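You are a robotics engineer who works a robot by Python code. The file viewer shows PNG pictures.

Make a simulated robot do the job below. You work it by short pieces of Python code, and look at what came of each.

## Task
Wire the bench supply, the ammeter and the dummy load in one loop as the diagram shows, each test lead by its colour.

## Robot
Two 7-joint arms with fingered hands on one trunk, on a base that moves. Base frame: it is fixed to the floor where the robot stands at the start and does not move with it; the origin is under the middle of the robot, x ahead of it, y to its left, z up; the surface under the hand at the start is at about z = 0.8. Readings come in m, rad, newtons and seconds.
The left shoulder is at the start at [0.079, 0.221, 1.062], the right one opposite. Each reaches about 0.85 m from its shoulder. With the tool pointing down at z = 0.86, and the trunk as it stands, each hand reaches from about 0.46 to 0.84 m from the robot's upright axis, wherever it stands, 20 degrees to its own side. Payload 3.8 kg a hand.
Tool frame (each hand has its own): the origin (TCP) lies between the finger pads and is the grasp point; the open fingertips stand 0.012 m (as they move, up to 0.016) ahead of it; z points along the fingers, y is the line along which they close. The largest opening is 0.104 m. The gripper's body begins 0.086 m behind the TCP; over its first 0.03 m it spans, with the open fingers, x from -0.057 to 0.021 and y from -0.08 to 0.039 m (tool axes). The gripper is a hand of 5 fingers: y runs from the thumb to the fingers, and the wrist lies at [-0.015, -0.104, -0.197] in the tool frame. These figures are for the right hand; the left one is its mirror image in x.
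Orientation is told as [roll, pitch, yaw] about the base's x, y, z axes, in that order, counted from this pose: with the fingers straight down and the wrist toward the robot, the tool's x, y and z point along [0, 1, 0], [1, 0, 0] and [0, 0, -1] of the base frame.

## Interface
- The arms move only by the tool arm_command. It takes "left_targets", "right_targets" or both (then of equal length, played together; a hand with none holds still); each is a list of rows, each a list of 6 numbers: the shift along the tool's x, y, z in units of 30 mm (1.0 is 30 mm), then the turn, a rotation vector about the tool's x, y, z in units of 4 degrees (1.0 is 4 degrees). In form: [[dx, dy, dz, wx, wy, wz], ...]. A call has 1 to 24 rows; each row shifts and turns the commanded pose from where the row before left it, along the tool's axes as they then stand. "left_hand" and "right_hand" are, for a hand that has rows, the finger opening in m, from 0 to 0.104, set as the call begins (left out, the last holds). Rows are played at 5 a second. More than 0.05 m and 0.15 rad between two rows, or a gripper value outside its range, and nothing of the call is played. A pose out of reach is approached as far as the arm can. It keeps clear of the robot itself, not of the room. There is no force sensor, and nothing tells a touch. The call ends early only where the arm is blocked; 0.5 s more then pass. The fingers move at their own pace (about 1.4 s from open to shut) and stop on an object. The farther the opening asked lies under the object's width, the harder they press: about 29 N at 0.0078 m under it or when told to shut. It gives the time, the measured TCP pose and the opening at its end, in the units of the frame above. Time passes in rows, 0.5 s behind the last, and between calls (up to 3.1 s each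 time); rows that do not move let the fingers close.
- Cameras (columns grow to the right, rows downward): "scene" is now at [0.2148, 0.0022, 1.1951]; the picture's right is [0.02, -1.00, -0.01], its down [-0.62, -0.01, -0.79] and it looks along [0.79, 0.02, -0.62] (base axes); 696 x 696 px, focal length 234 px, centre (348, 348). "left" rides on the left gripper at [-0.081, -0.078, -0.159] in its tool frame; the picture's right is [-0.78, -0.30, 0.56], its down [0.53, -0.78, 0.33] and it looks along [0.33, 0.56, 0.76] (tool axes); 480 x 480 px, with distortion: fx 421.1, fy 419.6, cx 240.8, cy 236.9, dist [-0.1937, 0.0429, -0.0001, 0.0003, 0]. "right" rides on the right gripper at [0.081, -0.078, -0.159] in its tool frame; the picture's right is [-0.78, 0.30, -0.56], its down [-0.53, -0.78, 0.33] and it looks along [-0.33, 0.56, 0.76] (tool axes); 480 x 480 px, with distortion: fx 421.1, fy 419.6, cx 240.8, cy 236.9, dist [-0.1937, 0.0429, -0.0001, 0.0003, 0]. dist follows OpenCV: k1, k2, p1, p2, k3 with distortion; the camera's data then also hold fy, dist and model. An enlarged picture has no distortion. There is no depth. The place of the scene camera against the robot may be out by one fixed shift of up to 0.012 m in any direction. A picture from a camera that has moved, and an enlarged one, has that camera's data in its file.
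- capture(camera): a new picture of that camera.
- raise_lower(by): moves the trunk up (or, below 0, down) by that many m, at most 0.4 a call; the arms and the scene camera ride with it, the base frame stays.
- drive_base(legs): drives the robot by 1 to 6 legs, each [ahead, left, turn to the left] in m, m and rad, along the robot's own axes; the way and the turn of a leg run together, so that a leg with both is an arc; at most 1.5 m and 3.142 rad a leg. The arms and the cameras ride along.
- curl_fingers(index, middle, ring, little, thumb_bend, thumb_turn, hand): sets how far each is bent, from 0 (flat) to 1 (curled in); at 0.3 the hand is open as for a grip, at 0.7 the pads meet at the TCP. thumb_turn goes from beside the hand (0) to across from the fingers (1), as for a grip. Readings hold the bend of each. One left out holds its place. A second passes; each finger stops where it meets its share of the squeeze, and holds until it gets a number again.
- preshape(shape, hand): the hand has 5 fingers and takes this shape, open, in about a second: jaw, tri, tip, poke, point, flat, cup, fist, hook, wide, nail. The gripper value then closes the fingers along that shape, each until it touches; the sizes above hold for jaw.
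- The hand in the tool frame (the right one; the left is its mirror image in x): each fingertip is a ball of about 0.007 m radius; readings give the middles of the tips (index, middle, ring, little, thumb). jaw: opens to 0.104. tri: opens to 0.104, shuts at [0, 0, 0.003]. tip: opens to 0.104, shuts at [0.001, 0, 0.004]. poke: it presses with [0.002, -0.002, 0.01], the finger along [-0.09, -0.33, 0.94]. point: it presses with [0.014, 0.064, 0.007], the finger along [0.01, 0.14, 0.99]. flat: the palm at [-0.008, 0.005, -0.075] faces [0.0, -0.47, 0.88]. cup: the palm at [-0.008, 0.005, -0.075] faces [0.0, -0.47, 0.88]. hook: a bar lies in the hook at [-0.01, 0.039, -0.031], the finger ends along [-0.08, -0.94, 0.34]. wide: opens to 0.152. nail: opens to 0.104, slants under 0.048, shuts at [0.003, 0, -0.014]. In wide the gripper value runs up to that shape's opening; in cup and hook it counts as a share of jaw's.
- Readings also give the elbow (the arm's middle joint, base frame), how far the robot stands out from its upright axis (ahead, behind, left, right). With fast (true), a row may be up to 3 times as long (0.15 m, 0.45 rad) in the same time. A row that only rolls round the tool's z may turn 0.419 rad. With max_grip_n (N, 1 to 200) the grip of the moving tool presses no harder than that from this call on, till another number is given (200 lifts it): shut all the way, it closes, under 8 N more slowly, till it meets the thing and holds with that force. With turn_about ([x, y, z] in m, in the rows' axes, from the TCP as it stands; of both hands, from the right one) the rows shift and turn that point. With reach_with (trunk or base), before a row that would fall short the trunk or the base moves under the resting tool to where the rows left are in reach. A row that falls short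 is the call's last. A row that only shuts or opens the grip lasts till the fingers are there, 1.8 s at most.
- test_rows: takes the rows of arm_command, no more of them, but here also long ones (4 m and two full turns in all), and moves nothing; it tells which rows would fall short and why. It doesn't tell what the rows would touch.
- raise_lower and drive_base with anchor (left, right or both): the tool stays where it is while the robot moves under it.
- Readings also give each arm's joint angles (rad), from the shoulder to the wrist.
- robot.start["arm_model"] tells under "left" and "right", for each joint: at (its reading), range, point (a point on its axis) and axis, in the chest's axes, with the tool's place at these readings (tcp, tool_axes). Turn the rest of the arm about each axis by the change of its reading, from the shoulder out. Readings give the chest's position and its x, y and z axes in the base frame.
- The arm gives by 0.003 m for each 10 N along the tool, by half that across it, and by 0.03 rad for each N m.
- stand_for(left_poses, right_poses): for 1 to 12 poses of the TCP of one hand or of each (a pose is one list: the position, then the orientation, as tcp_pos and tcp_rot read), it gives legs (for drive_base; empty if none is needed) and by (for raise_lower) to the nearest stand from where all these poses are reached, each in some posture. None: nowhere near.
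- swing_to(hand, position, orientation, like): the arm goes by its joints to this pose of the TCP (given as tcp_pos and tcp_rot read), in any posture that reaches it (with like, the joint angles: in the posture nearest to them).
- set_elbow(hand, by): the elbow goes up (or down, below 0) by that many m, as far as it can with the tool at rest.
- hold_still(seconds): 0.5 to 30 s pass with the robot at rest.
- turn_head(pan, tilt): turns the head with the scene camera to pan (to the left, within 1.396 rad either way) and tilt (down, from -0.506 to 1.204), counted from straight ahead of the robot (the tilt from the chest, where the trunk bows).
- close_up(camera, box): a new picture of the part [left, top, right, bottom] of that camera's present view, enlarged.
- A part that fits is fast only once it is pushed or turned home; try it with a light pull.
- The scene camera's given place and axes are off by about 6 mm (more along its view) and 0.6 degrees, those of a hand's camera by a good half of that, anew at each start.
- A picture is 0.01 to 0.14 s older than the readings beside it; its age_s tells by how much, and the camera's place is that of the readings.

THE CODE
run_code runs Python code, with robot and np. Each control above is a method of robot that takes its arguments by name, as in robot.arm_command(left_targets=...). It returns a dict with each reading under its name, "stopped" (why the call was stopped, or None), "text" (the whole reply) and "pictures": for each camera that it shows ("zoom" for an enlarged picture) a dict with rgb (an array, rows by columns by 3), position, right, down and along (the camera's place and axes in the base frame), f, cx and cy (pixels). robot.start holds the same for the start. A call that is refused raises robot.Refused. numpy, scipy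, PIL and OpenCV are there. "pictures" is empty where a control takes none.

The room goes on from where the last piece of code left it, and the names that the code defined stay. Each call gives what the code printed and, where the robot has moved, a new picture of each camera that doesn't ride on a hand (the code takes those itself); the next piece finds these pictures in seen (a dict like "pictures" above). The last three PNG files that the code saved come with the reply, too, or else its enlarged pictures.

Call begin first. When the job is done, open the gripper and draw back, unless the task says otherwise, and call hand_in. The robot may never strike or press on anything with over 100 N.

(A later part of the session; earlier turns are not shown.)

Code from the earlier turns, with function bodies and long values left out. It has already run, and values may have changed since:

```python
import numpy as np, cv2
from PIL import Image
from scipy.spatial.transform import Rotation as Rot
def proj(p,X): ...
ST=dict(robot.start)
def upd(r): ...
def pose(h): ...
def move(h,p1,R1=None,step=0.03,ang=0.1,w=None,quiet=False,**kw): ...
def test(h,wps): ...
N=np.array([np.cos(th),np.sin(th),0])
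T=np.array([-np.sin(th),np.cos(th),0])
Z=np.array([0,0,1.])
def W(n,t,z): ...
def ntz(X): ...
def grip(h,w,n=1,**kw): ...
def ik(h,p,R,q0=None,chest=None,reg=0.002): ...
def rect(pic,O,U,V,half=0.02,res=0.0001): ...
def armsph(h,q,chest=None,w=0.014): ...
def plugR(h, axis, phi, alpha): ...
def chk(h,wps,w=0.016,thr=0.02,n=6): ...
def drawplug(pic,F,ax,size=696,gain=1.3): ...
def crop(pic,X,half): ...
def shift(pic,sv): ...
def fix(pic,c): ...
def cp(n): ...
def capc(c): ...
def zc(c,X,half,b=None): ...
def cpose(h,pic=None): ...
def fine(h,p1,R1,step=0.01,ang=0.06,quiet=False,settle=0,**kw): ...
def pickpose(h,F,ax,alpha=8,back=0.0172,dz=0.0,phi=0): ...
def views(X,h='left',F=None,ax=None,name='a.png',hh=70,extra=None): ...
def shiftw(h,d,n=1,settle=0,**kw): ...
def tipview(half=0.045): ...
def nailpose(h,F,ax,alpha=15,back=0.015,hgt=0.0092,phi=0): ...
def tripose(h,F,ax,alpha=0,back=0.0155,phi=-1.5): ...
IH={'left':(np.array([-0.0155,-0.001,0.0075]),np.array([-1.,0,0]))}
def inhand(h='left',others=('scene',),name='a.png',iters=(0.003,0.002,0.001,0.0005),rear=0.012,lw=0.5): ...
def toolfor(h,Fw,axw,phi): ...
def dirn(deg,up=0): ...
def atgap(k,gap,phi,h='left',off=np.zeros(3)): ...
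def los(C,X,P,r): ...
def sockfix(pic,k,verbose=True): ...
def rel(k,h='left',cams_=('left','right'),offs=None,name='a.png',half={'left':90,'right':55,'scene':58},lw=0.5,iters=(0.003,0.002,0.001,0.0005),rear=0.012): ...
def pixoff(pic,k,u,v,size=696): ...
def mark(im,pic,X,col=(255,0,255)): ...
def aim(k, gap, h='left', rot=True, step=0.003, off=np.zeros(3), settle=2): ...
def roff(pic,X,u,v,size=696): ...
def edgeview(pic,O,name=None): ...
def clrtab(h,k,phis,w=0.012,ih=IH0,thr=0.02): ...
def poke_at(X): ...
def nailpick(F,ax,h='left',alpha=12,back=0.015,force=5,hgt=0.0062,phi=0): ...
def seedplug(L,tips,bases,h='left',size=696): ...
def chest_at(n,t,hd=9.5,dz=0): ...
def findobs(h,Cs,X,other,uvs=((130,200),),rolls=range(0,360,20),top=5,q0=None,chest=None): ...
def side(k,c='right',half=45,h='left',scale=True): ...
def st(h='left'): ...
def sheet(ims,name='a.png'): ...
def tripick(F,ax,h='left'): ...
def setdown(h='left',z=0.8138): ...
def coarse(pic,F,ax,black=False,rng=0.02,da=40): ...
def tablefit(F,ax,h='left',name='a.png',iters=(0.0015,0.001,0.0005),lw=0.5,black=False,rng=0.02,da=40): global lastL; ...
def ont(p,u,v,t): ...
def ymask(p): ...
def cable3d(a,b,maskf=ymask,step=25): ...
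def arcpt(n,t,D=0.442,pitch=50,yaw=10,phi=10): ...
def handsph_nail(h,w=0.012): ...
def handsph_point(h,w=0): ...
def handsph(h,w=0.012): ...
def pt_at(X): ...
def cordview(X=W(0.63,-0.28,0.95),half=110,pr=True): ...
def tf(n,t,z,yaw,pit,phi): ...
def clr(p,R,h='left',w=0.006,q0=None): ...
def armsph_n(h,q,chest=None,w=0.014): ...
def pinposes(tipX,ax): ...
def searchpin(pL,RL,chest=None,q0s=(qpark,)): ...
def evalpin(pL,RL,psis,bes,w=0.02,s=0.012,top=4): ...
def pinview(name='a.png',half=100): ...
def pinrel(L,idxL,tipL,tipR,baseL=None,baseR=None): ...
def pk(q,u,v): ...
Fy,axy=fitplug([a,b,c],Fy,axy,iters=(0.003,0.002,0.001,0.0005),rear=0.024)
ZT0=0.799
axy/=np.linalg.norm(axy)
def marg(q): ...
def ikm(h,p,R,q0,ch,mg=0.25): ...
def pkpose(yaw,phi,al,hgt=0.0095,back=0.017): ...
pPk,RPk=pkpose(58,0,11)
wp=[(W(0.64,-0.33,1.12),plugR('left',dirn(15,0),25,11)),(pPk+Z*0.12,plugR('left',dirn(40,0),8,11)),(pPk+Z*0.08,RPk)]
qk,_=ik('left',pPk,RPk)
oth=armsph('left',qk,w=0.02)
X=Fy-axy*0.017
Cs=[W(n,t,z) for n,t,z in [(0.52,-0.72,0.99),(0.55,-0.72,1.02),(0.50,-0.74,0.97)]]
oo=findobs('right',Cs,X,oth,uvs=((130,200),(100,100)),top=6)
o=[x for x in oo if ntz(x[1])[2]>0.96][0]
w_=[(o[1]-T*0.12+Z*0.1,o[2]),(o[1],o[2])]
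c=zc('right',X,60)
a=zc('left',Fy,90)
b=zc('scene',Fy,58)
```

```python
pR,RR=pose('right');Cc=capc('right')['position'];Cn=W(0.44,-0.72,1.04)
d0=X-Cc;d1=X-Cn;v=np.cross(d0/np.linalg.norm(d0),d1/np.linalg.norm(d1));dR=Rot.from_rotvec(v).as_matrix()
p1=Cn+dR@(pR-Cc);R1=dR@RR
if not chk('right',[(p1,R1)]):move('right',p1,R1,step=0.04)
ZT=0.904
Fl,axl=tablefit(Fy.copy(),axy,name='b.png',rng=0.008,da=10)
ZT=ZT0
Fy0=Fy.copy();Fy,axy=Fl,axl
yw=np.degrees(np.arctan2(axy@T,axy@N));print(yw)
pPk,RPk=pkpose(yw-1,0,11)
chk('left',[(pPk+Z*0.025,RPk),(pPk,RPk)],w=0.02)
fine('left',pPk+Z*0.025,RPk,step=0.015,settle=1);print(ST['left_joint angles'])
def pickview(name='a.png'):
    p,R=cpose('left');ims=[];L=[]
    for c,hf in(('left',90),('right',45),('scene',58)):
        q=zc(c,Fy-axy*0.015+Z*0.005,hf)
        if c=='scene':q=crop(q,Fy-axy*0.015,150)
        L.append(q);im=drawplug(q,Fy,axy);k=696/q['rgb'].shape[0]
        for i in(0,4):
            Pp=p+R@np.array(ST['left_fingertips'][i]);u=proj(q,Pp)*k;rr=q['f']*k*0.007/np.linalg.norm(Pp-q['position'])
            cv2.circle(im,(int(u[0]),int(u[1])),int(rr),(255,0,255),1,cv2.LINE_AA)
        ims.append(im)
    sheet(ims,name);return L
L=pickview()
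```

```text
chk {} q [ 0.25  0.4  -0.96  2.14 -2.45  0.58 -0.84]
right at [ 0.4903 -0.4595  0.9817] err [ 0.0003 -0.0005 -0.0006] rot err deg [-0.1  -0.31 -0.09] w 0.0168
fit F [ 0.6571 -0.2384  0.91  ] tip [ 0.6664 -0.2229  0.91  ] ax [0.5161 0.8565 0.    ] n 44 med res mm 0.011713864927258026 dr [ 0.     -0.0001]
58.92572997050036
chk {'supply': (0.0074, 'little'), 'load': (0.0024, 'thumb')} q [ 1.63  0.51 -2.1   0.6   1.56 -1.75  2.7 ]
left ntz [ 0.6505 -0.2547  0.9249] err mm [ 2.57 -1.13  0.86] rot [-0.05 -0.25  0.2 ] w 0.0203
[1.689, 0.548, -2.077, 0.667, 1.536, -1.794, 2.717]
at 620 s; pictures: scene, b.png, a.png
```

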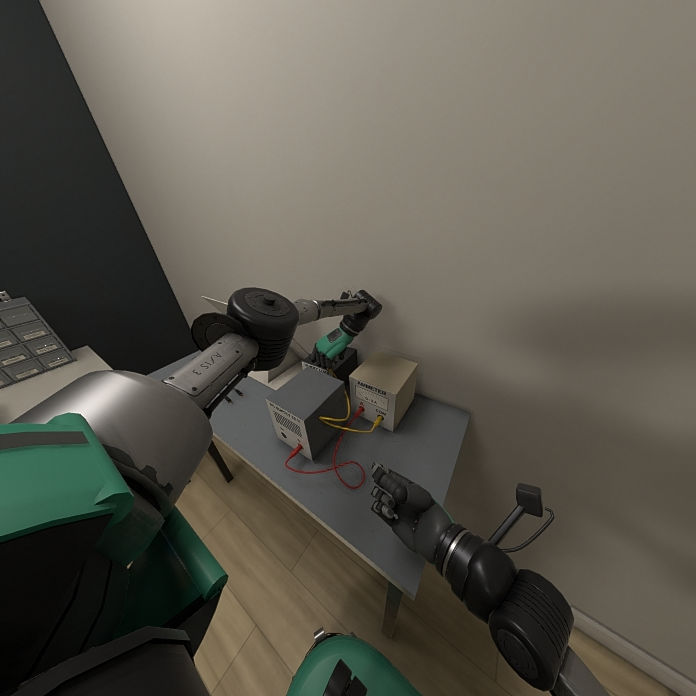

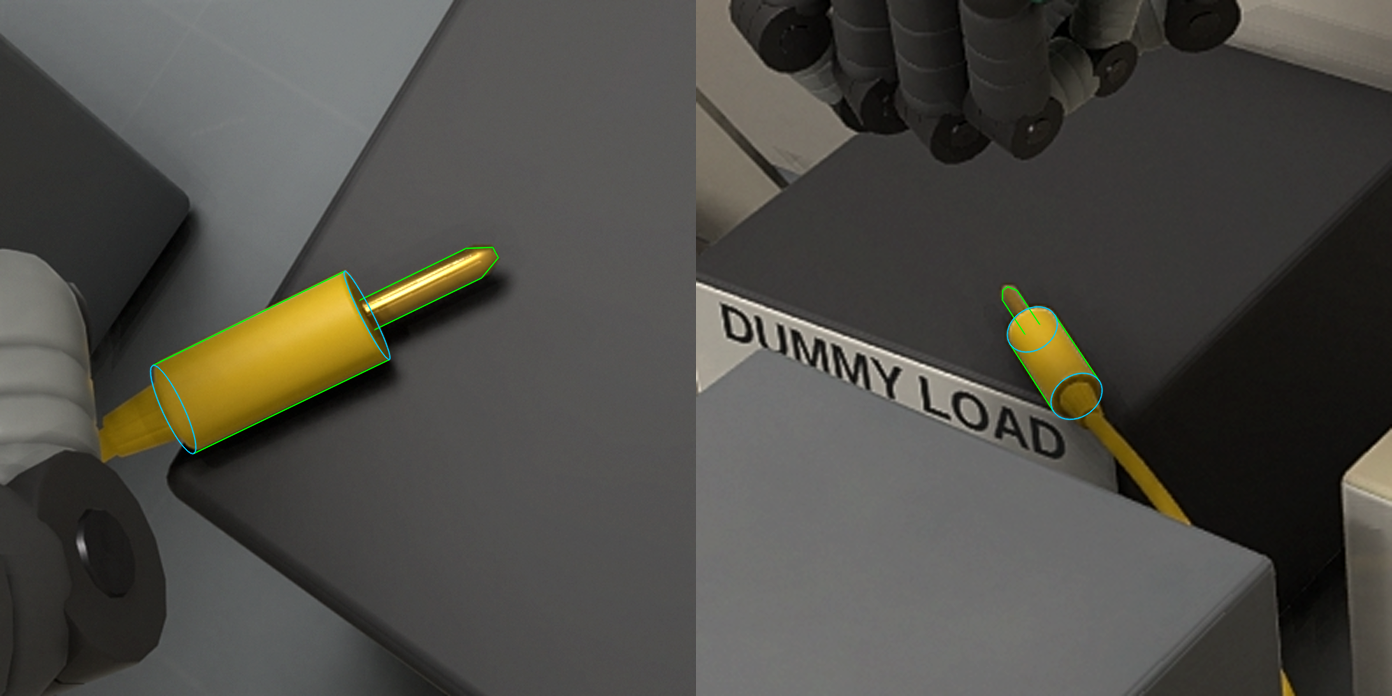

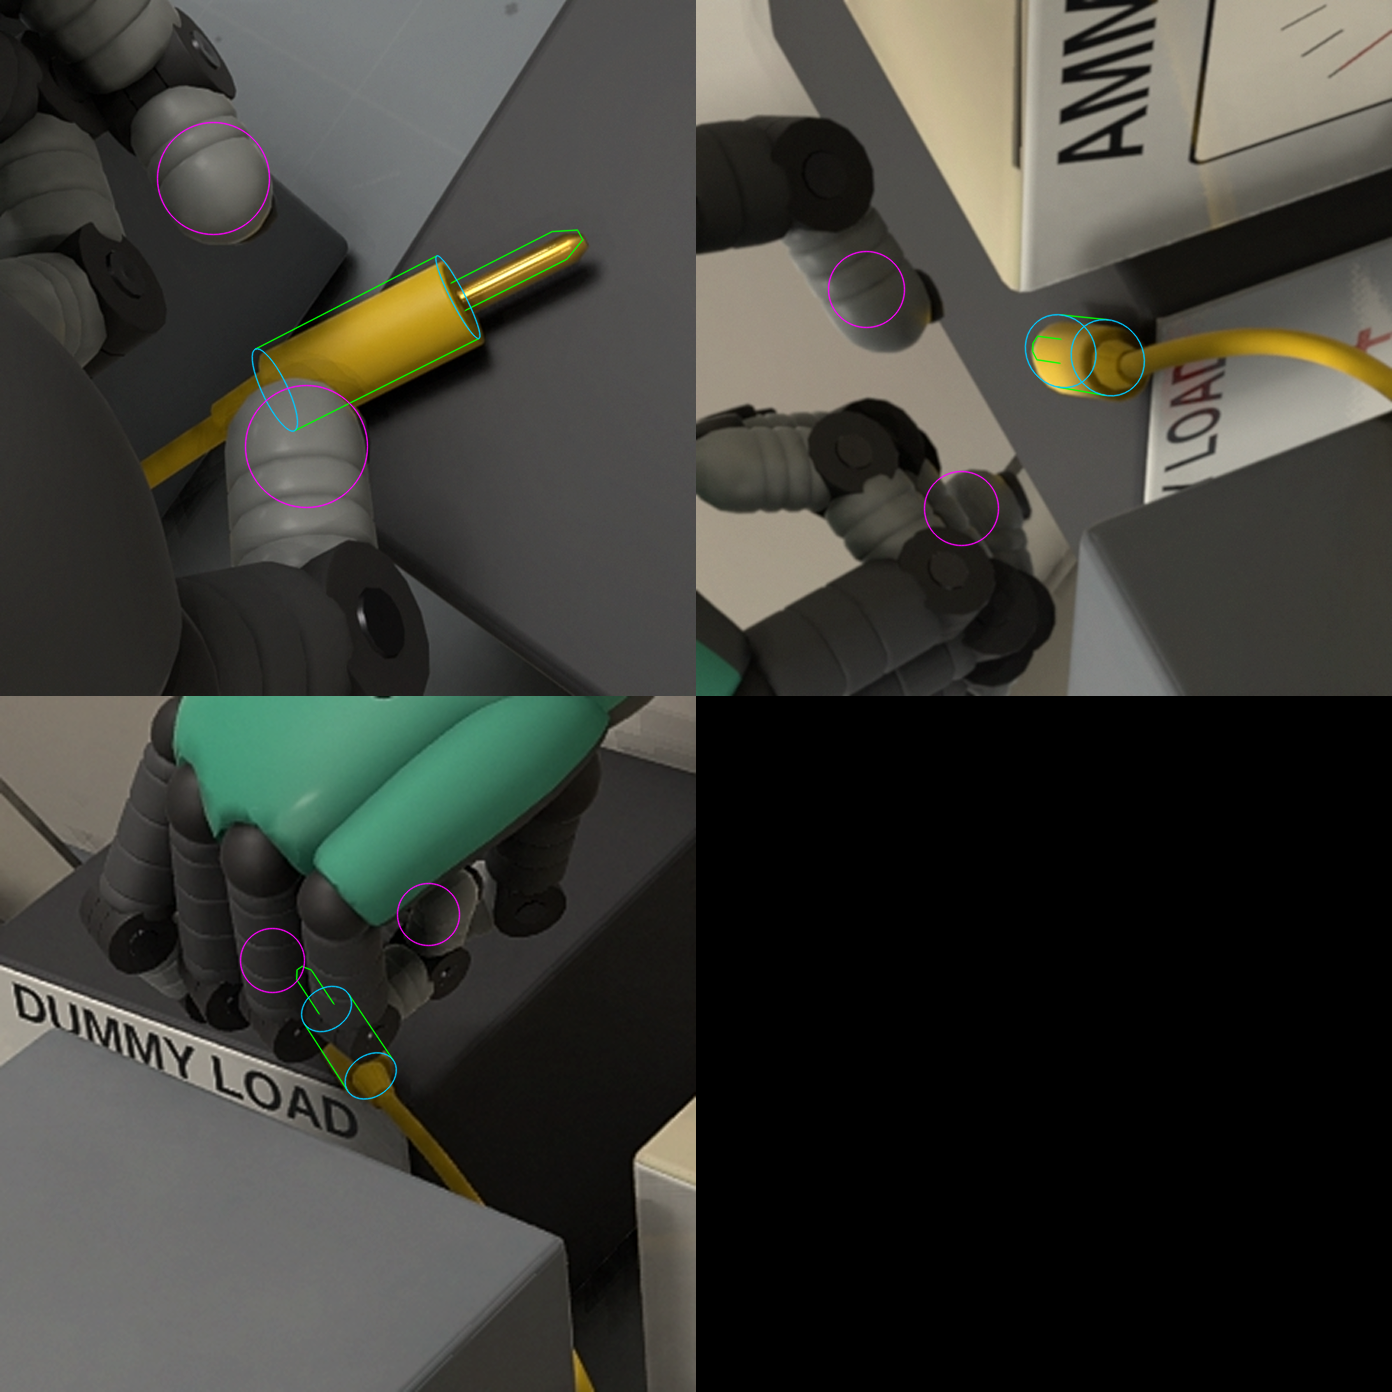

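```python
p,R=cpose('left');yl=R[:,1].copy()
shiftw('left',yl*0.0024-Z*0.017,n=4,settle=1)
print(ntz(cpose('left')[0]-pPk)*1e3)
L=pickview()
q=zc('right',Fy-axy*0.015+Z*0.005,40)
def upright(q,X,half=0.035,res=0.0001):
    d=X-q['position'];d/=np.linalg.norm(d);U=np.cross(d,Z);U/=np.linalg.norm(U);V=np.cross(d,U)
    im=np.clip(rect(q,X,U,V,half,res)*1.4,0,255).astype(np.uint8);k=im.shape[0]//2
    for s in range(-30,31,10):
        cv2.line(im,(k+s*10,0),(k+s*10,12),(0,255,0),1);cv2.line(im,(0,k+s*10),(12,k+s*10),(0,255,0),1)
    return im[2:698,2:698]
Image.fromarray(upright(q,Fy-axy*0.017)).save('b.png')
```

```text
[ 0.5028 -0.1856  6.7084]
at 621 s; pictures: scene, a.png, b.png
```

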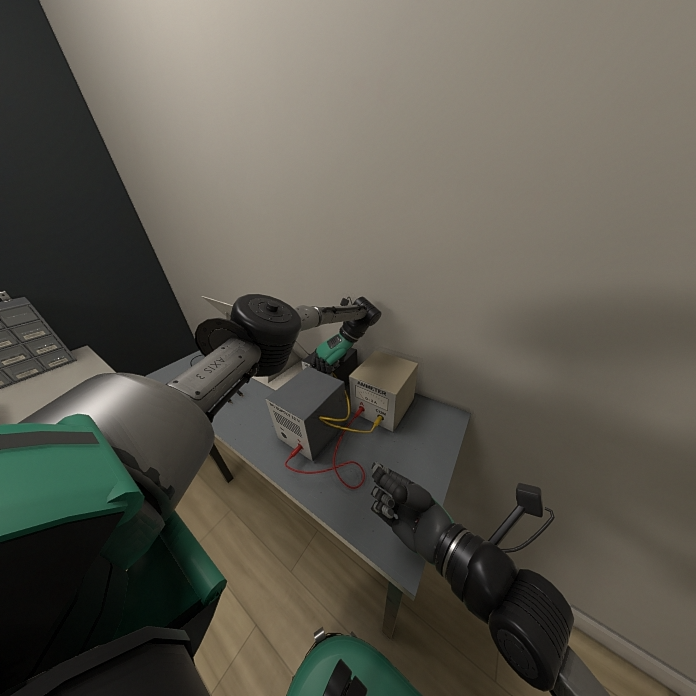

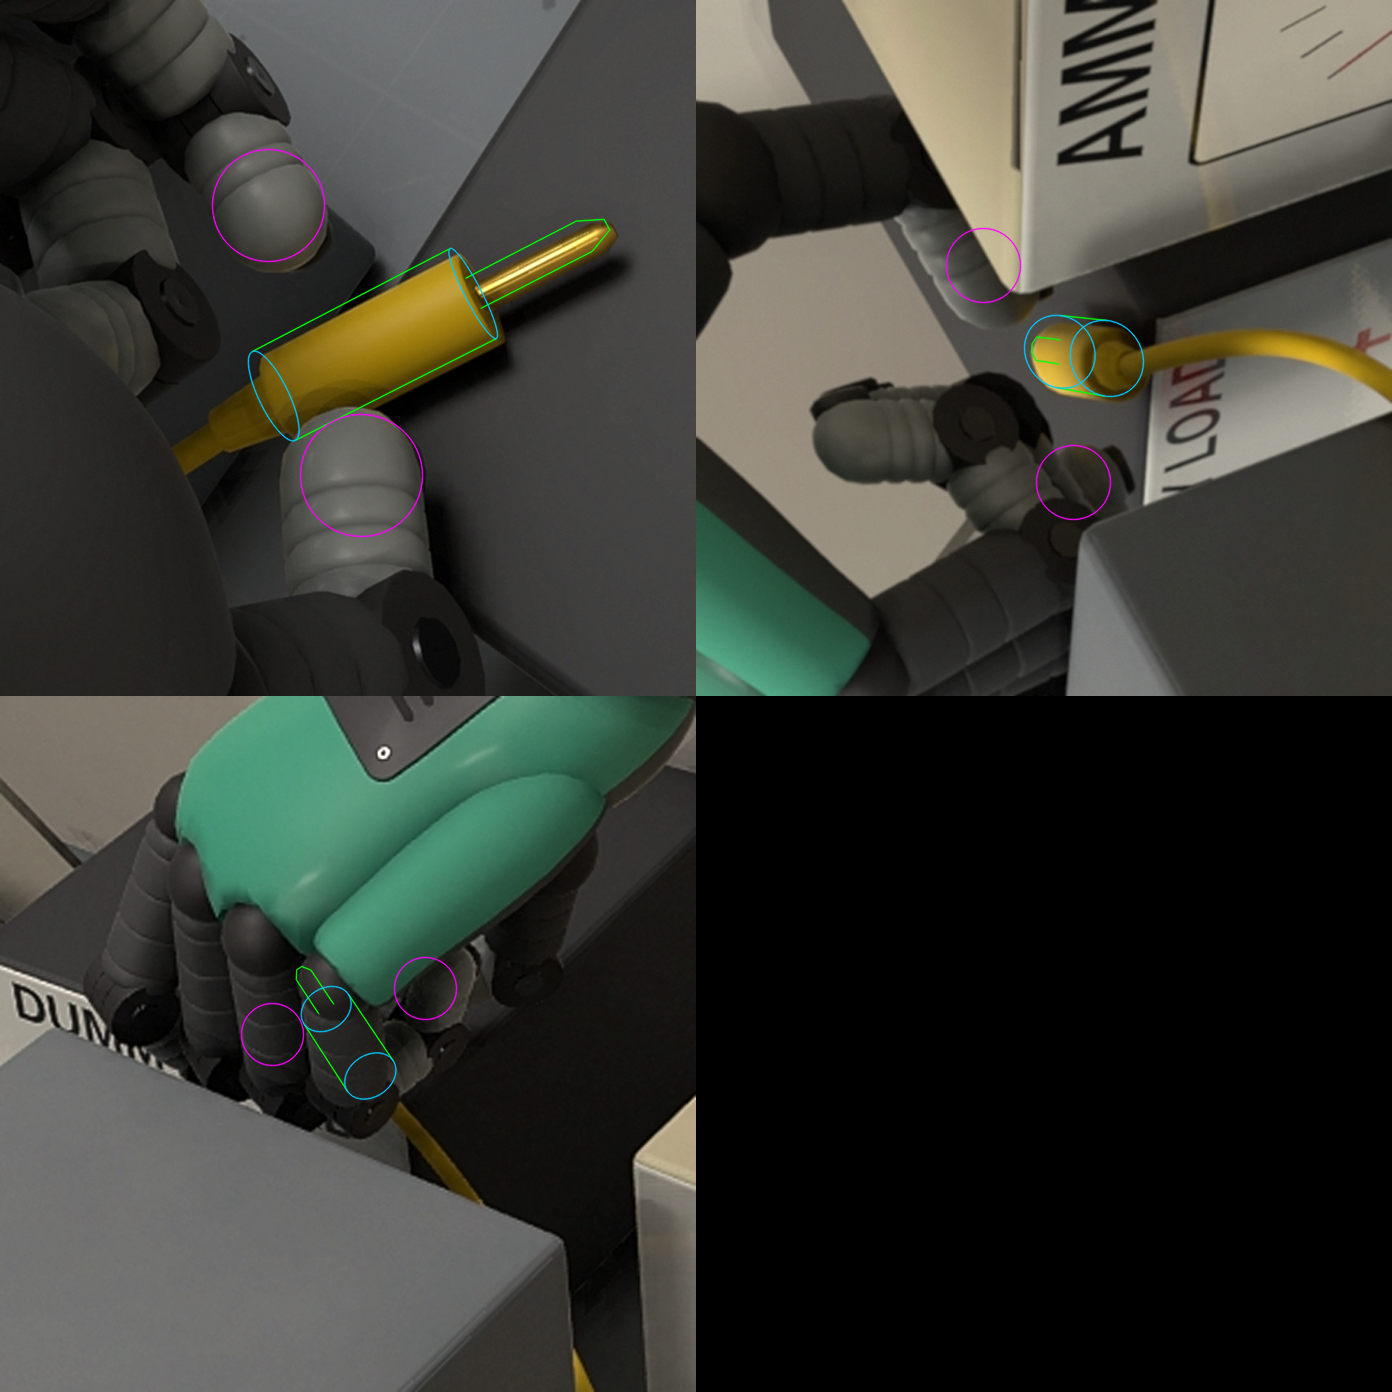

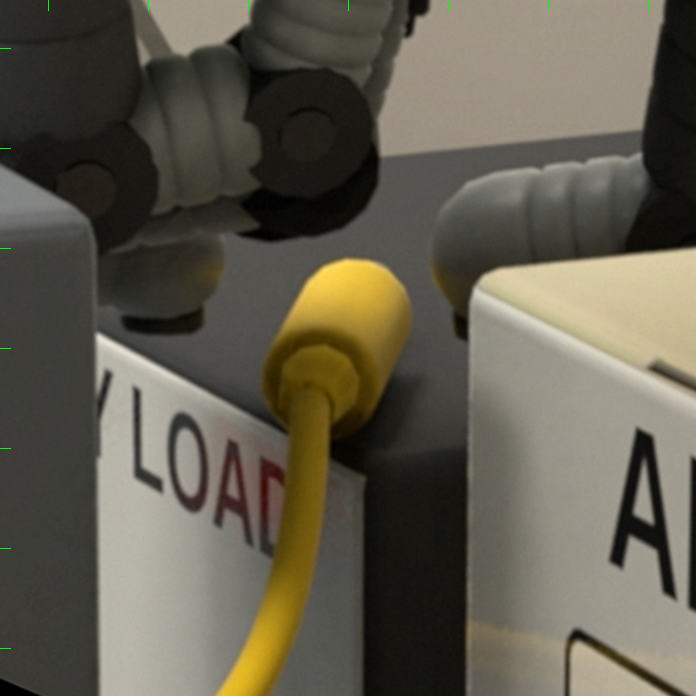

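```python
shiftw('left',-yl*0.0005-Z*0.0067,n=3,settle=1)
print(ntz(cpose('left')[0]-pPk)*1e3)
def pv():
    q=zc('right',Fy-axy*0.015+Z*0.005,40);a=zc('left',Fy-axy*0.015,90)
    sheet([upright(q,Fy-axy*0.017),np.clip(cv2.resize(a['rgb'],(696,696),interpolation=cv2.INTER_CUBIC)*1.3,0,255).astype(np.uint8)])
pv();st()
```

```text
[-0.0345  0.5221  1.0531]
0.0203 [-0.0029, 0.0184, -0.0147] [-0.0033, -0.0178, -0.0143] [ 0.6479 -0.253   0.9001]
at 622 s; pictures: scene, a.png
```

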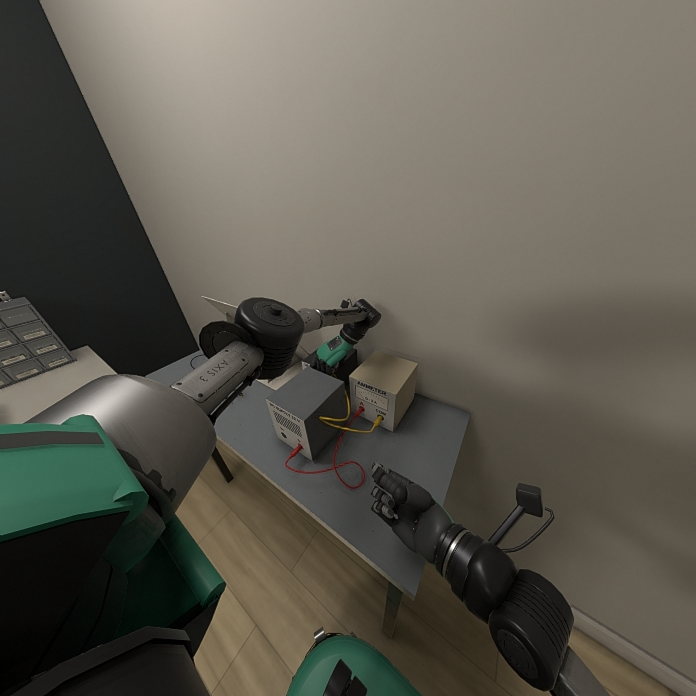

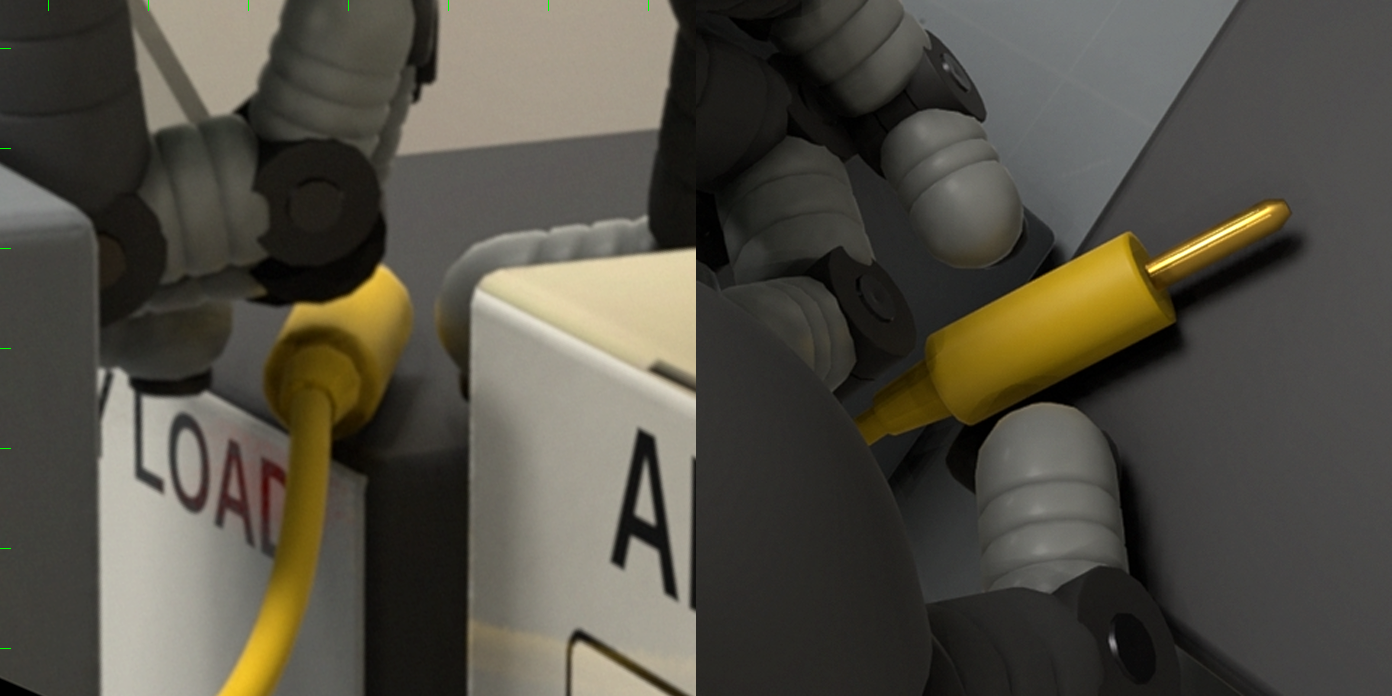

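```python
shiftw('left',-Z*0.0009,n=1,settle=1)
grip('left',0.0,max_grip_n=5);grip('left',0.0,n=3)
p,R=cpose('left');IH['left']=(R.T@(Fy-p),R.T@axy);print(IH['left'])
pv();st()
```

```text
(array([-0.0187,  0.    , -0.0067]), array([-0.9811,  0.0156,  0.1929]))
0.0063 [-0.0044, 0.0086, -0.0135] [-0.0026, -0.0127, -0.0158] [ 0.6481 -0.2529  0.8998]
at 625 s; pictures: scene, a.png
```

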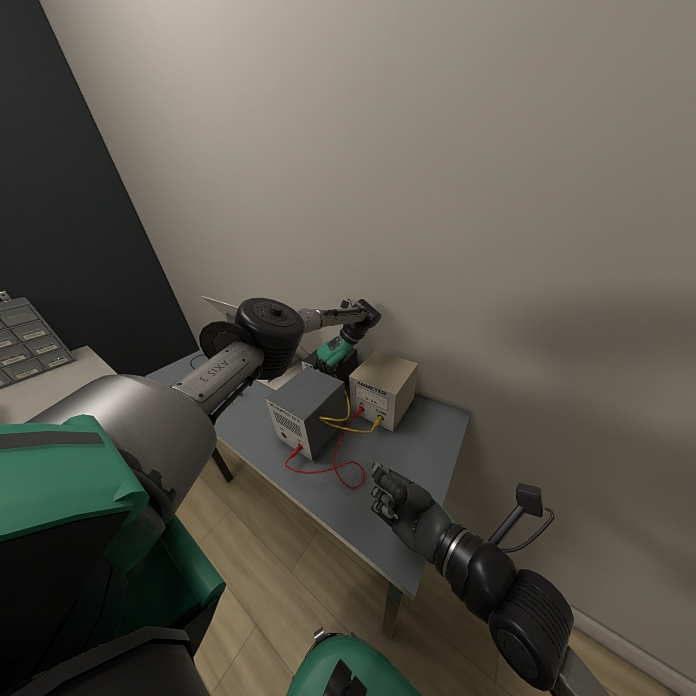

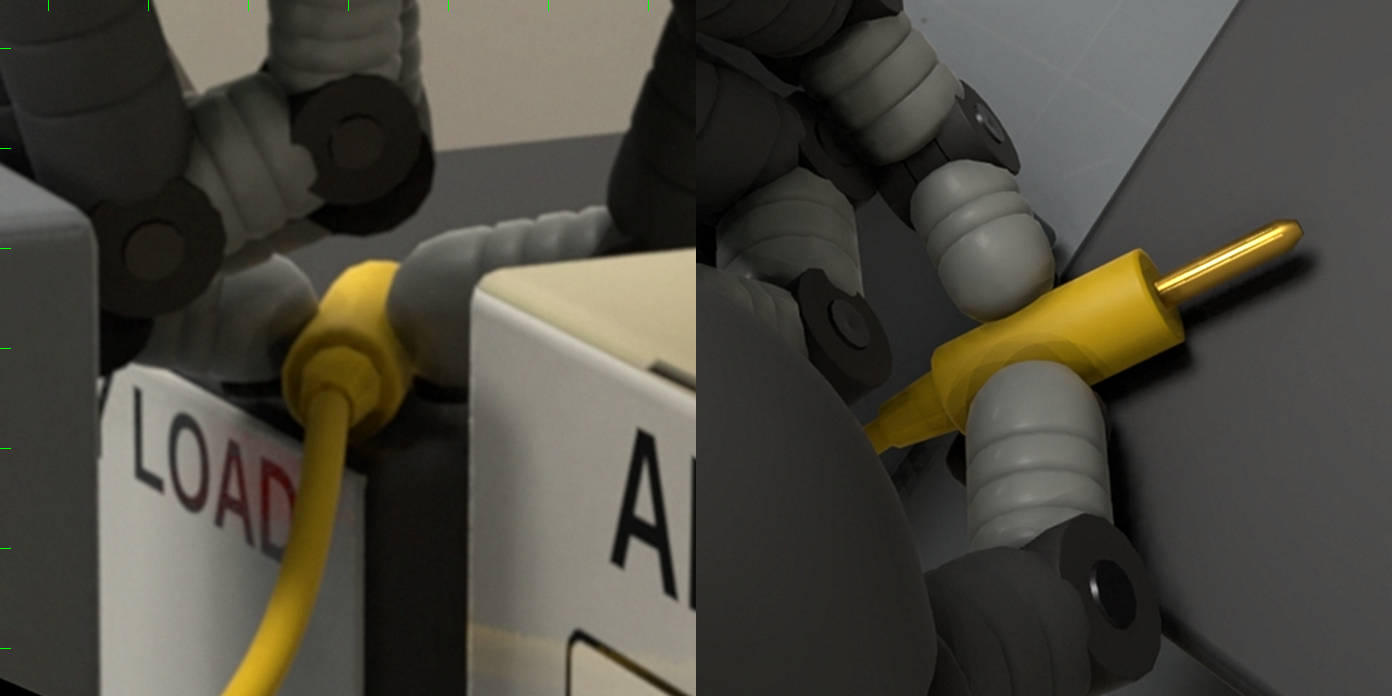

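```python
grip('left',0.0,n=2,max_grip_n=14)
shiftw('left',Z*0.015,n=5,settle=1);st()
p,R=cpose('left');Fn=p+R@IH['left'][0]
q=zc('right',Fn-axy*0.017,40);Image.fromarray(upright(q,Fn-axy*0.017)).save('b.png')
F,ax,L=inhand('left',others=('right',),iters=(0.002,0.001,0.0005),rear=0.024)
```

```text
0.005 [-0.0058, 0.0095, -0.013] [-0.003, -0.0116, -0.0147] [ 0.6496 -0.2527  0.9132]
fit F [ 0.6597 -0.2376  0.9245] tip [ 0.6684 -0.2221  0.922 ] ax [ 0.4866  0.863  -0.1359] n 87 med res mm 0.027669438873143545 dr [-0.0001 -0.    ]
in hand F [-0.02   -0.0006 -0.0075] ax [-0.9451  0.0431  0.3239] tip [-0.037   0.0002 -0.0017]
at 627 s; pictures: scene, b.png, a.png
```

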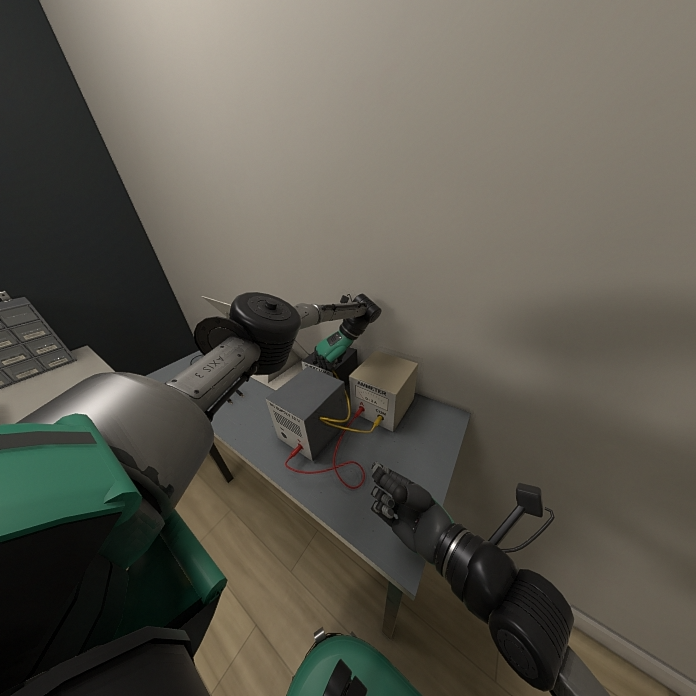

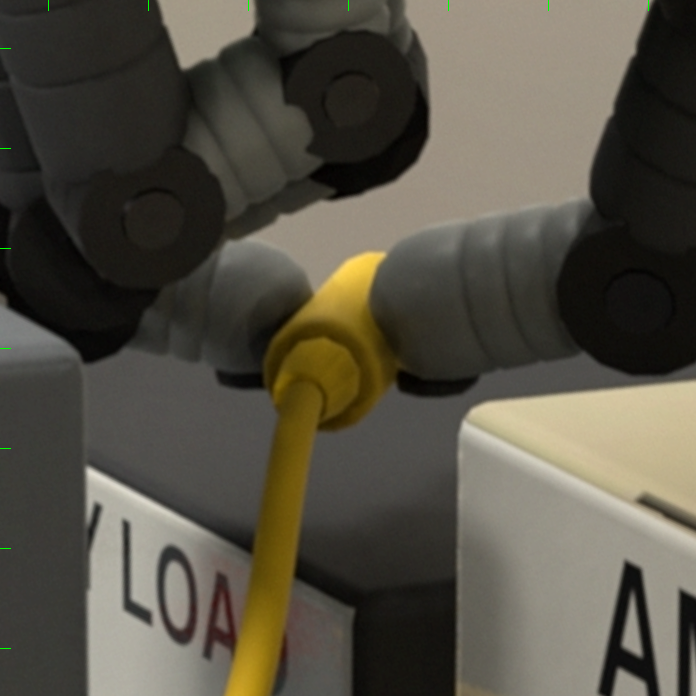

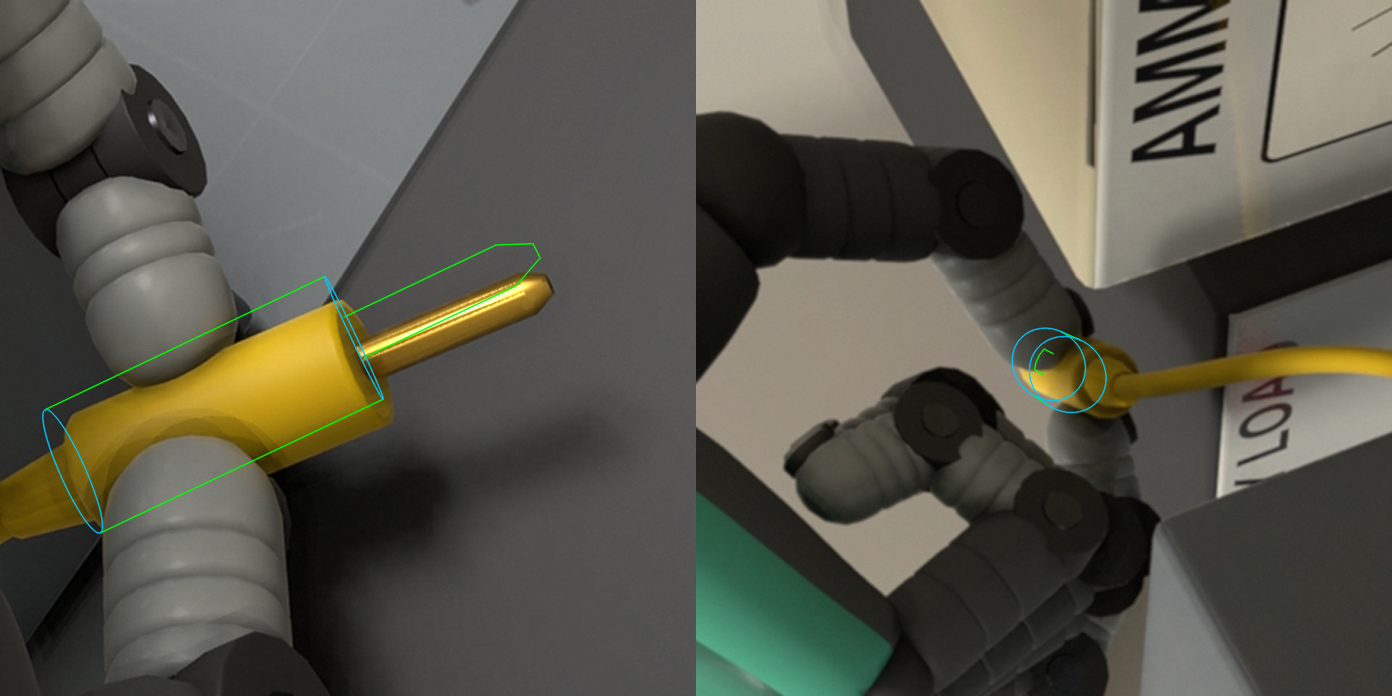

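```python
IH['left']=(np.array([-0.0205,-0.003,-0.0068]),np.array([-0.98,0.01,0.19]))
F,ax,L=inhand('left',others=(),iters=(0.0015,0.001,0.0005),rear=0.024)
print(ntz(F),ntz(ax))
path=[(0.665,-0.215,0.945,45,3,10),(0.67,-0.19,0.95,28,5,22),(0.66,-0.185,0.945,12,8,34),(0.63,-0.185,0.935,3,10,42),(0.605,-0.19,0.915,0,10,45),(0.60,-0.195,0.87,0,8,45),(0.605,-0.205,0.839,0,0,45)]
wps=[tf(*x) for x in path]
for i in range(len(wps)):chk('left',wps[:i+1],w=0.006,thr=0.012)
```

```text
fit F [ 0.6607 -0.2388  0.922 ] tip [ 0.6709 -0.224   0.9213] ax [ 0.5694  0.8212 -0.0372] n 44 med res mm 0.01886881069557757 dr [-0.     -0.0001]
in hand F [-0.0191 -0.002  -0.0052] ax [-0.9721 -0.0496  0.2291] tip [-0.0366 -0.0029 -0.0011]
[ 0.6607 -0.2388  0.922 ] [ 0.5694  0.8212 -0.0372]
chk {'supply': (0.0098, 'little')} q [ 1.81  0.83 -2.06  1.08  1.41 -1.59  2.76]
chk {'supply': (0.0088, 'little')} q [ 1.86  1.09 -2.03  1.27  1.37 -1.32  2.46]
chk {'supply': (0.0088, 'little')} q [ 1.83  1.27 -1.98  1.3   1.54 -1.09  2.02]
chk {'supply': (0.0088, 'little')} q [ 1.78  1.39 -1.95  1.3   1.76 -1.01  1.66]
chk {'supply': (0.0088, 'little'), 'board': (0.0091, 'cam')} q [ 1.74  1.45 -1.96  1.34  1.85 -0.97  1.54]
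chk {'supply': (0.0088, 'little'), 'board': (-0.0048, 'cam')} q [ 1.66  1.39 -2.    1.29  1.9  -0.89  1.52]
chk {'supply': (0.0079, 'thumb'), 'board': (-0.0048, 'cam')} q [ 1.61  1.25 -2.03  1.15  1.95 -0.98  1.53]
at 627 s; pictures: a.png
```

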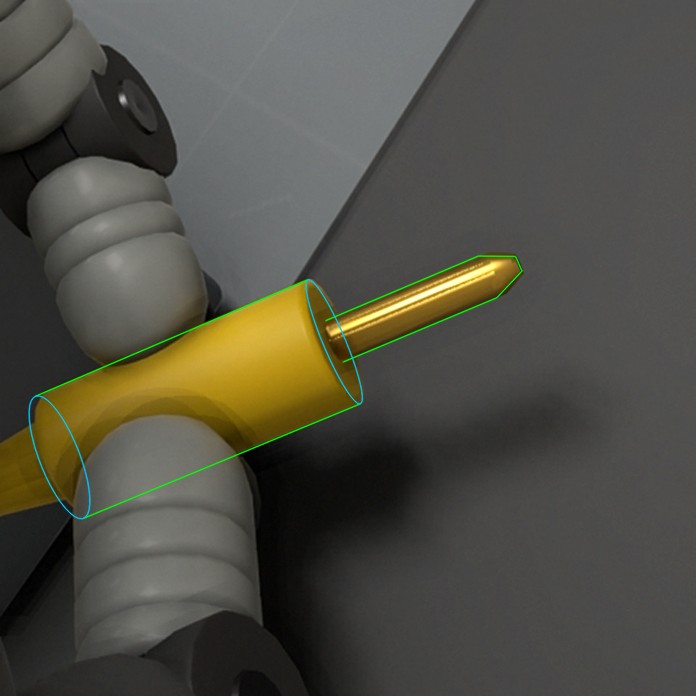

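```python
shiftw('right',Z*0.03-N*0.02,n=1)
shiftw('left',N*0.008+T*0.002,n=2)
shiftw('left',-Z*0.0148,n=5,settle=1)
grip('left',0.0,n=1,max_grip_n=4)
shiftw('left',-Z*0.001,n=1)
Fy=Fy+N*0.008+T*0.002
st();pv()
```

```text
0.0052 [-0.0036, 0.0088, -0.0133] [-0.0042, -0.0121, -0.015] [ 0.6575 -0.2517  0.8998]
at 631 s; pictures: scene, a.png
```

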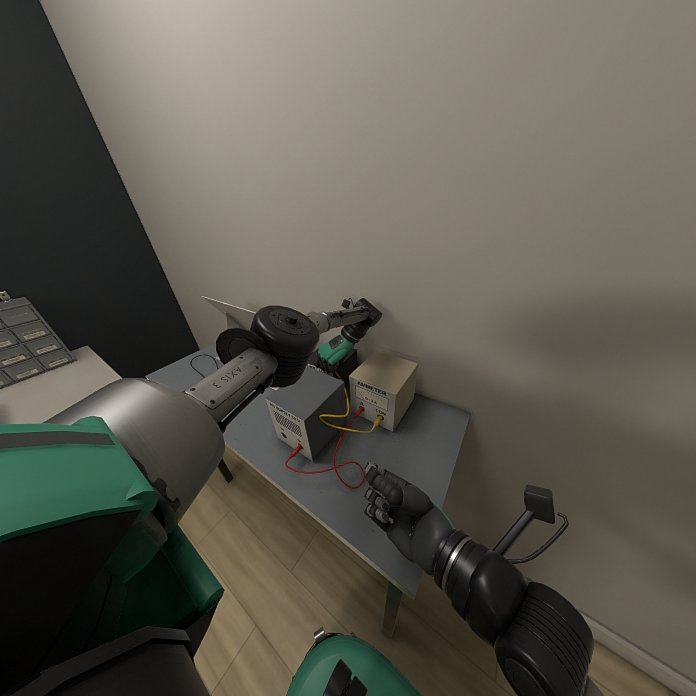

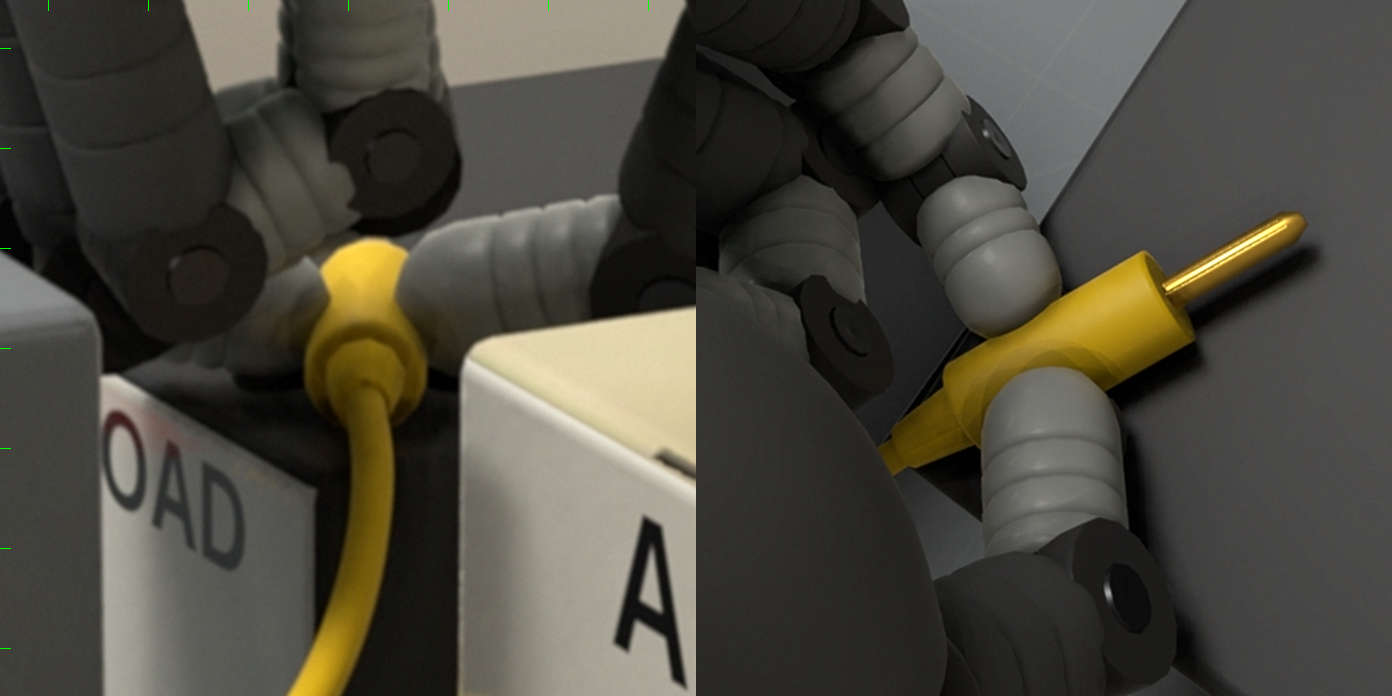

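```python
grip('left',0.017,n=2)
shiftw('left',-Z*0.003,n=2,settle=1);st()
q=zc('right',Fy-axy*0.015+Z*0.005,40);i1=upright(q,Fy-axy*0.017);a=zc('left',Fy-axy*0.015,90);i2=cv2.resize(a['rgb'],(696,696))
sheet([i1,i2])
```

```text
0.0171 [-0.0027, 0.0144, -0.0138] [-0.0031, -0.0164, -0.0155] [ 0.6577 -0.251   0.8969]
at 634 s; pictures: scene, a.png
```

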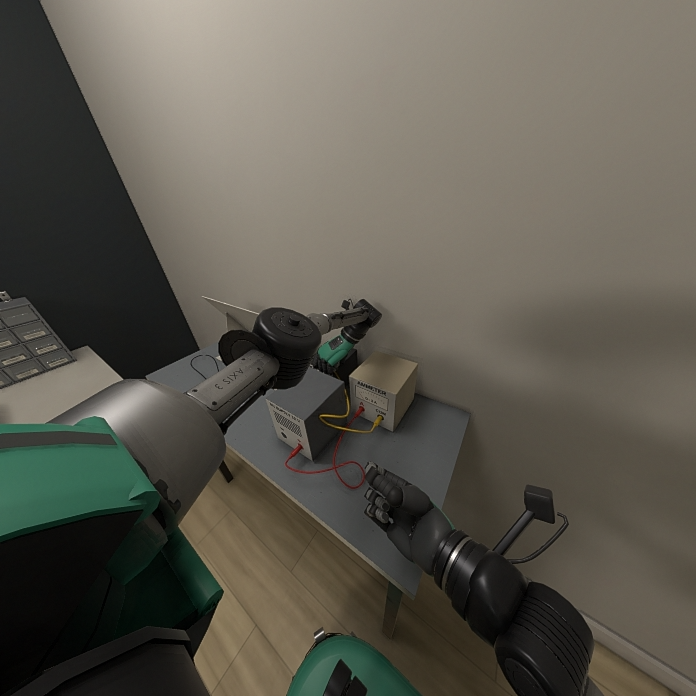

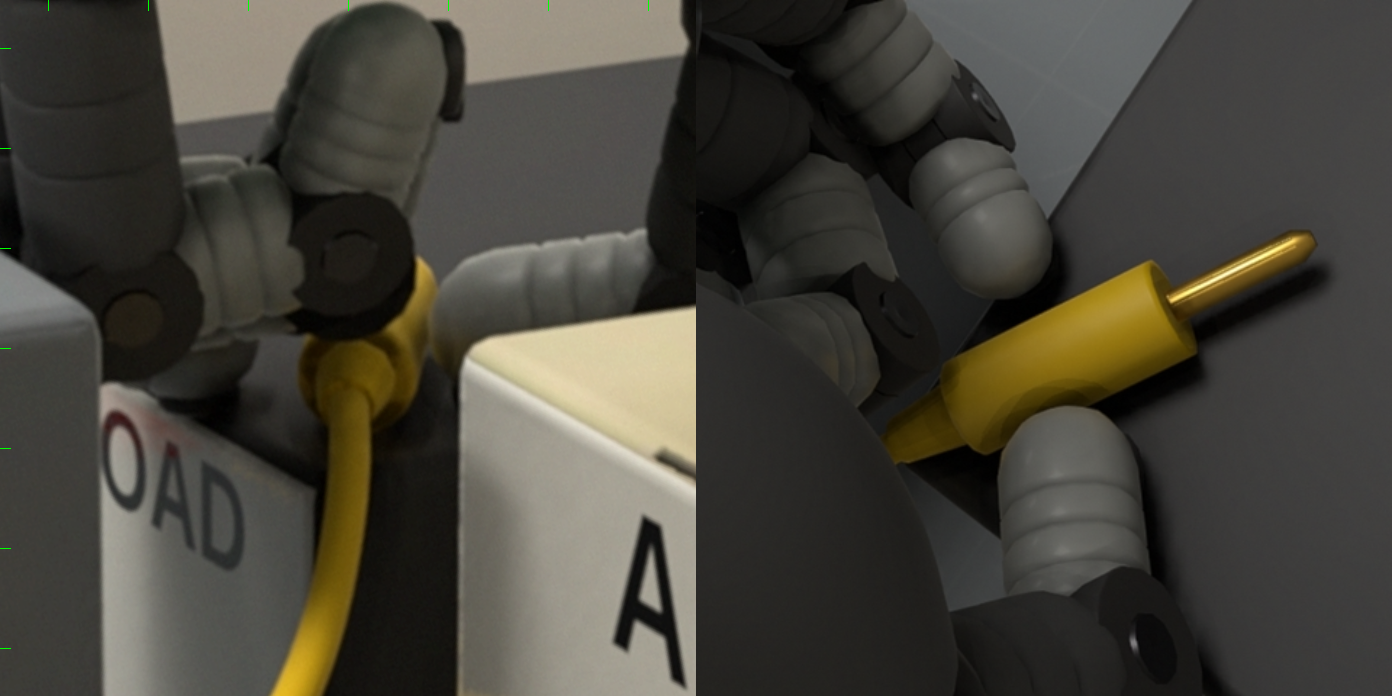

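```python
grip('left',0.0,max_grip_n=5);grip('left',0.0,n=2)
grip('left',0.0,n=1,max_grip_n=14)
shiftw('left',Z*0.016,n=4,settle=1);st()
IH['left']=(np.array([-0.0205,-0.002,-0.009]),np.array([-0.98,0.0,0.19]))
p,R=cpose('left');Fn=p+R@IH['left'][0]
q=zc('right',Fn-axy*0.017,40);Image.fromarray(upright(q,Fn-axy*0.017)).save('b.png')
F,ax,L=inhand('left',others=(),iters=(0.003,0.0015,0.001,0.0005),rear=0.024)
```

```text
0.0069 [-0.0039, 0.0103, -0.0132] [-0.0031, -0.0119, -0.015] [ 0.6568 -0.2508  0.9111]
fit F [ 0.6673 -0.237   0.923 ] tip [ 0.678  -0.2225  0.9237] ax [0.5924 0.8046 0.0414] n 44 med res mm 0.030889457428293722 dr [ 0.     -0.0002]
in hand F [-0.0192 -0.0017 -0.0083] ax [-0.9853 -0.0783  0.1519] tip [-0.0369 -0.0031 -0.0056]
at 637 s; pictures: scene, b.png, a.png
```

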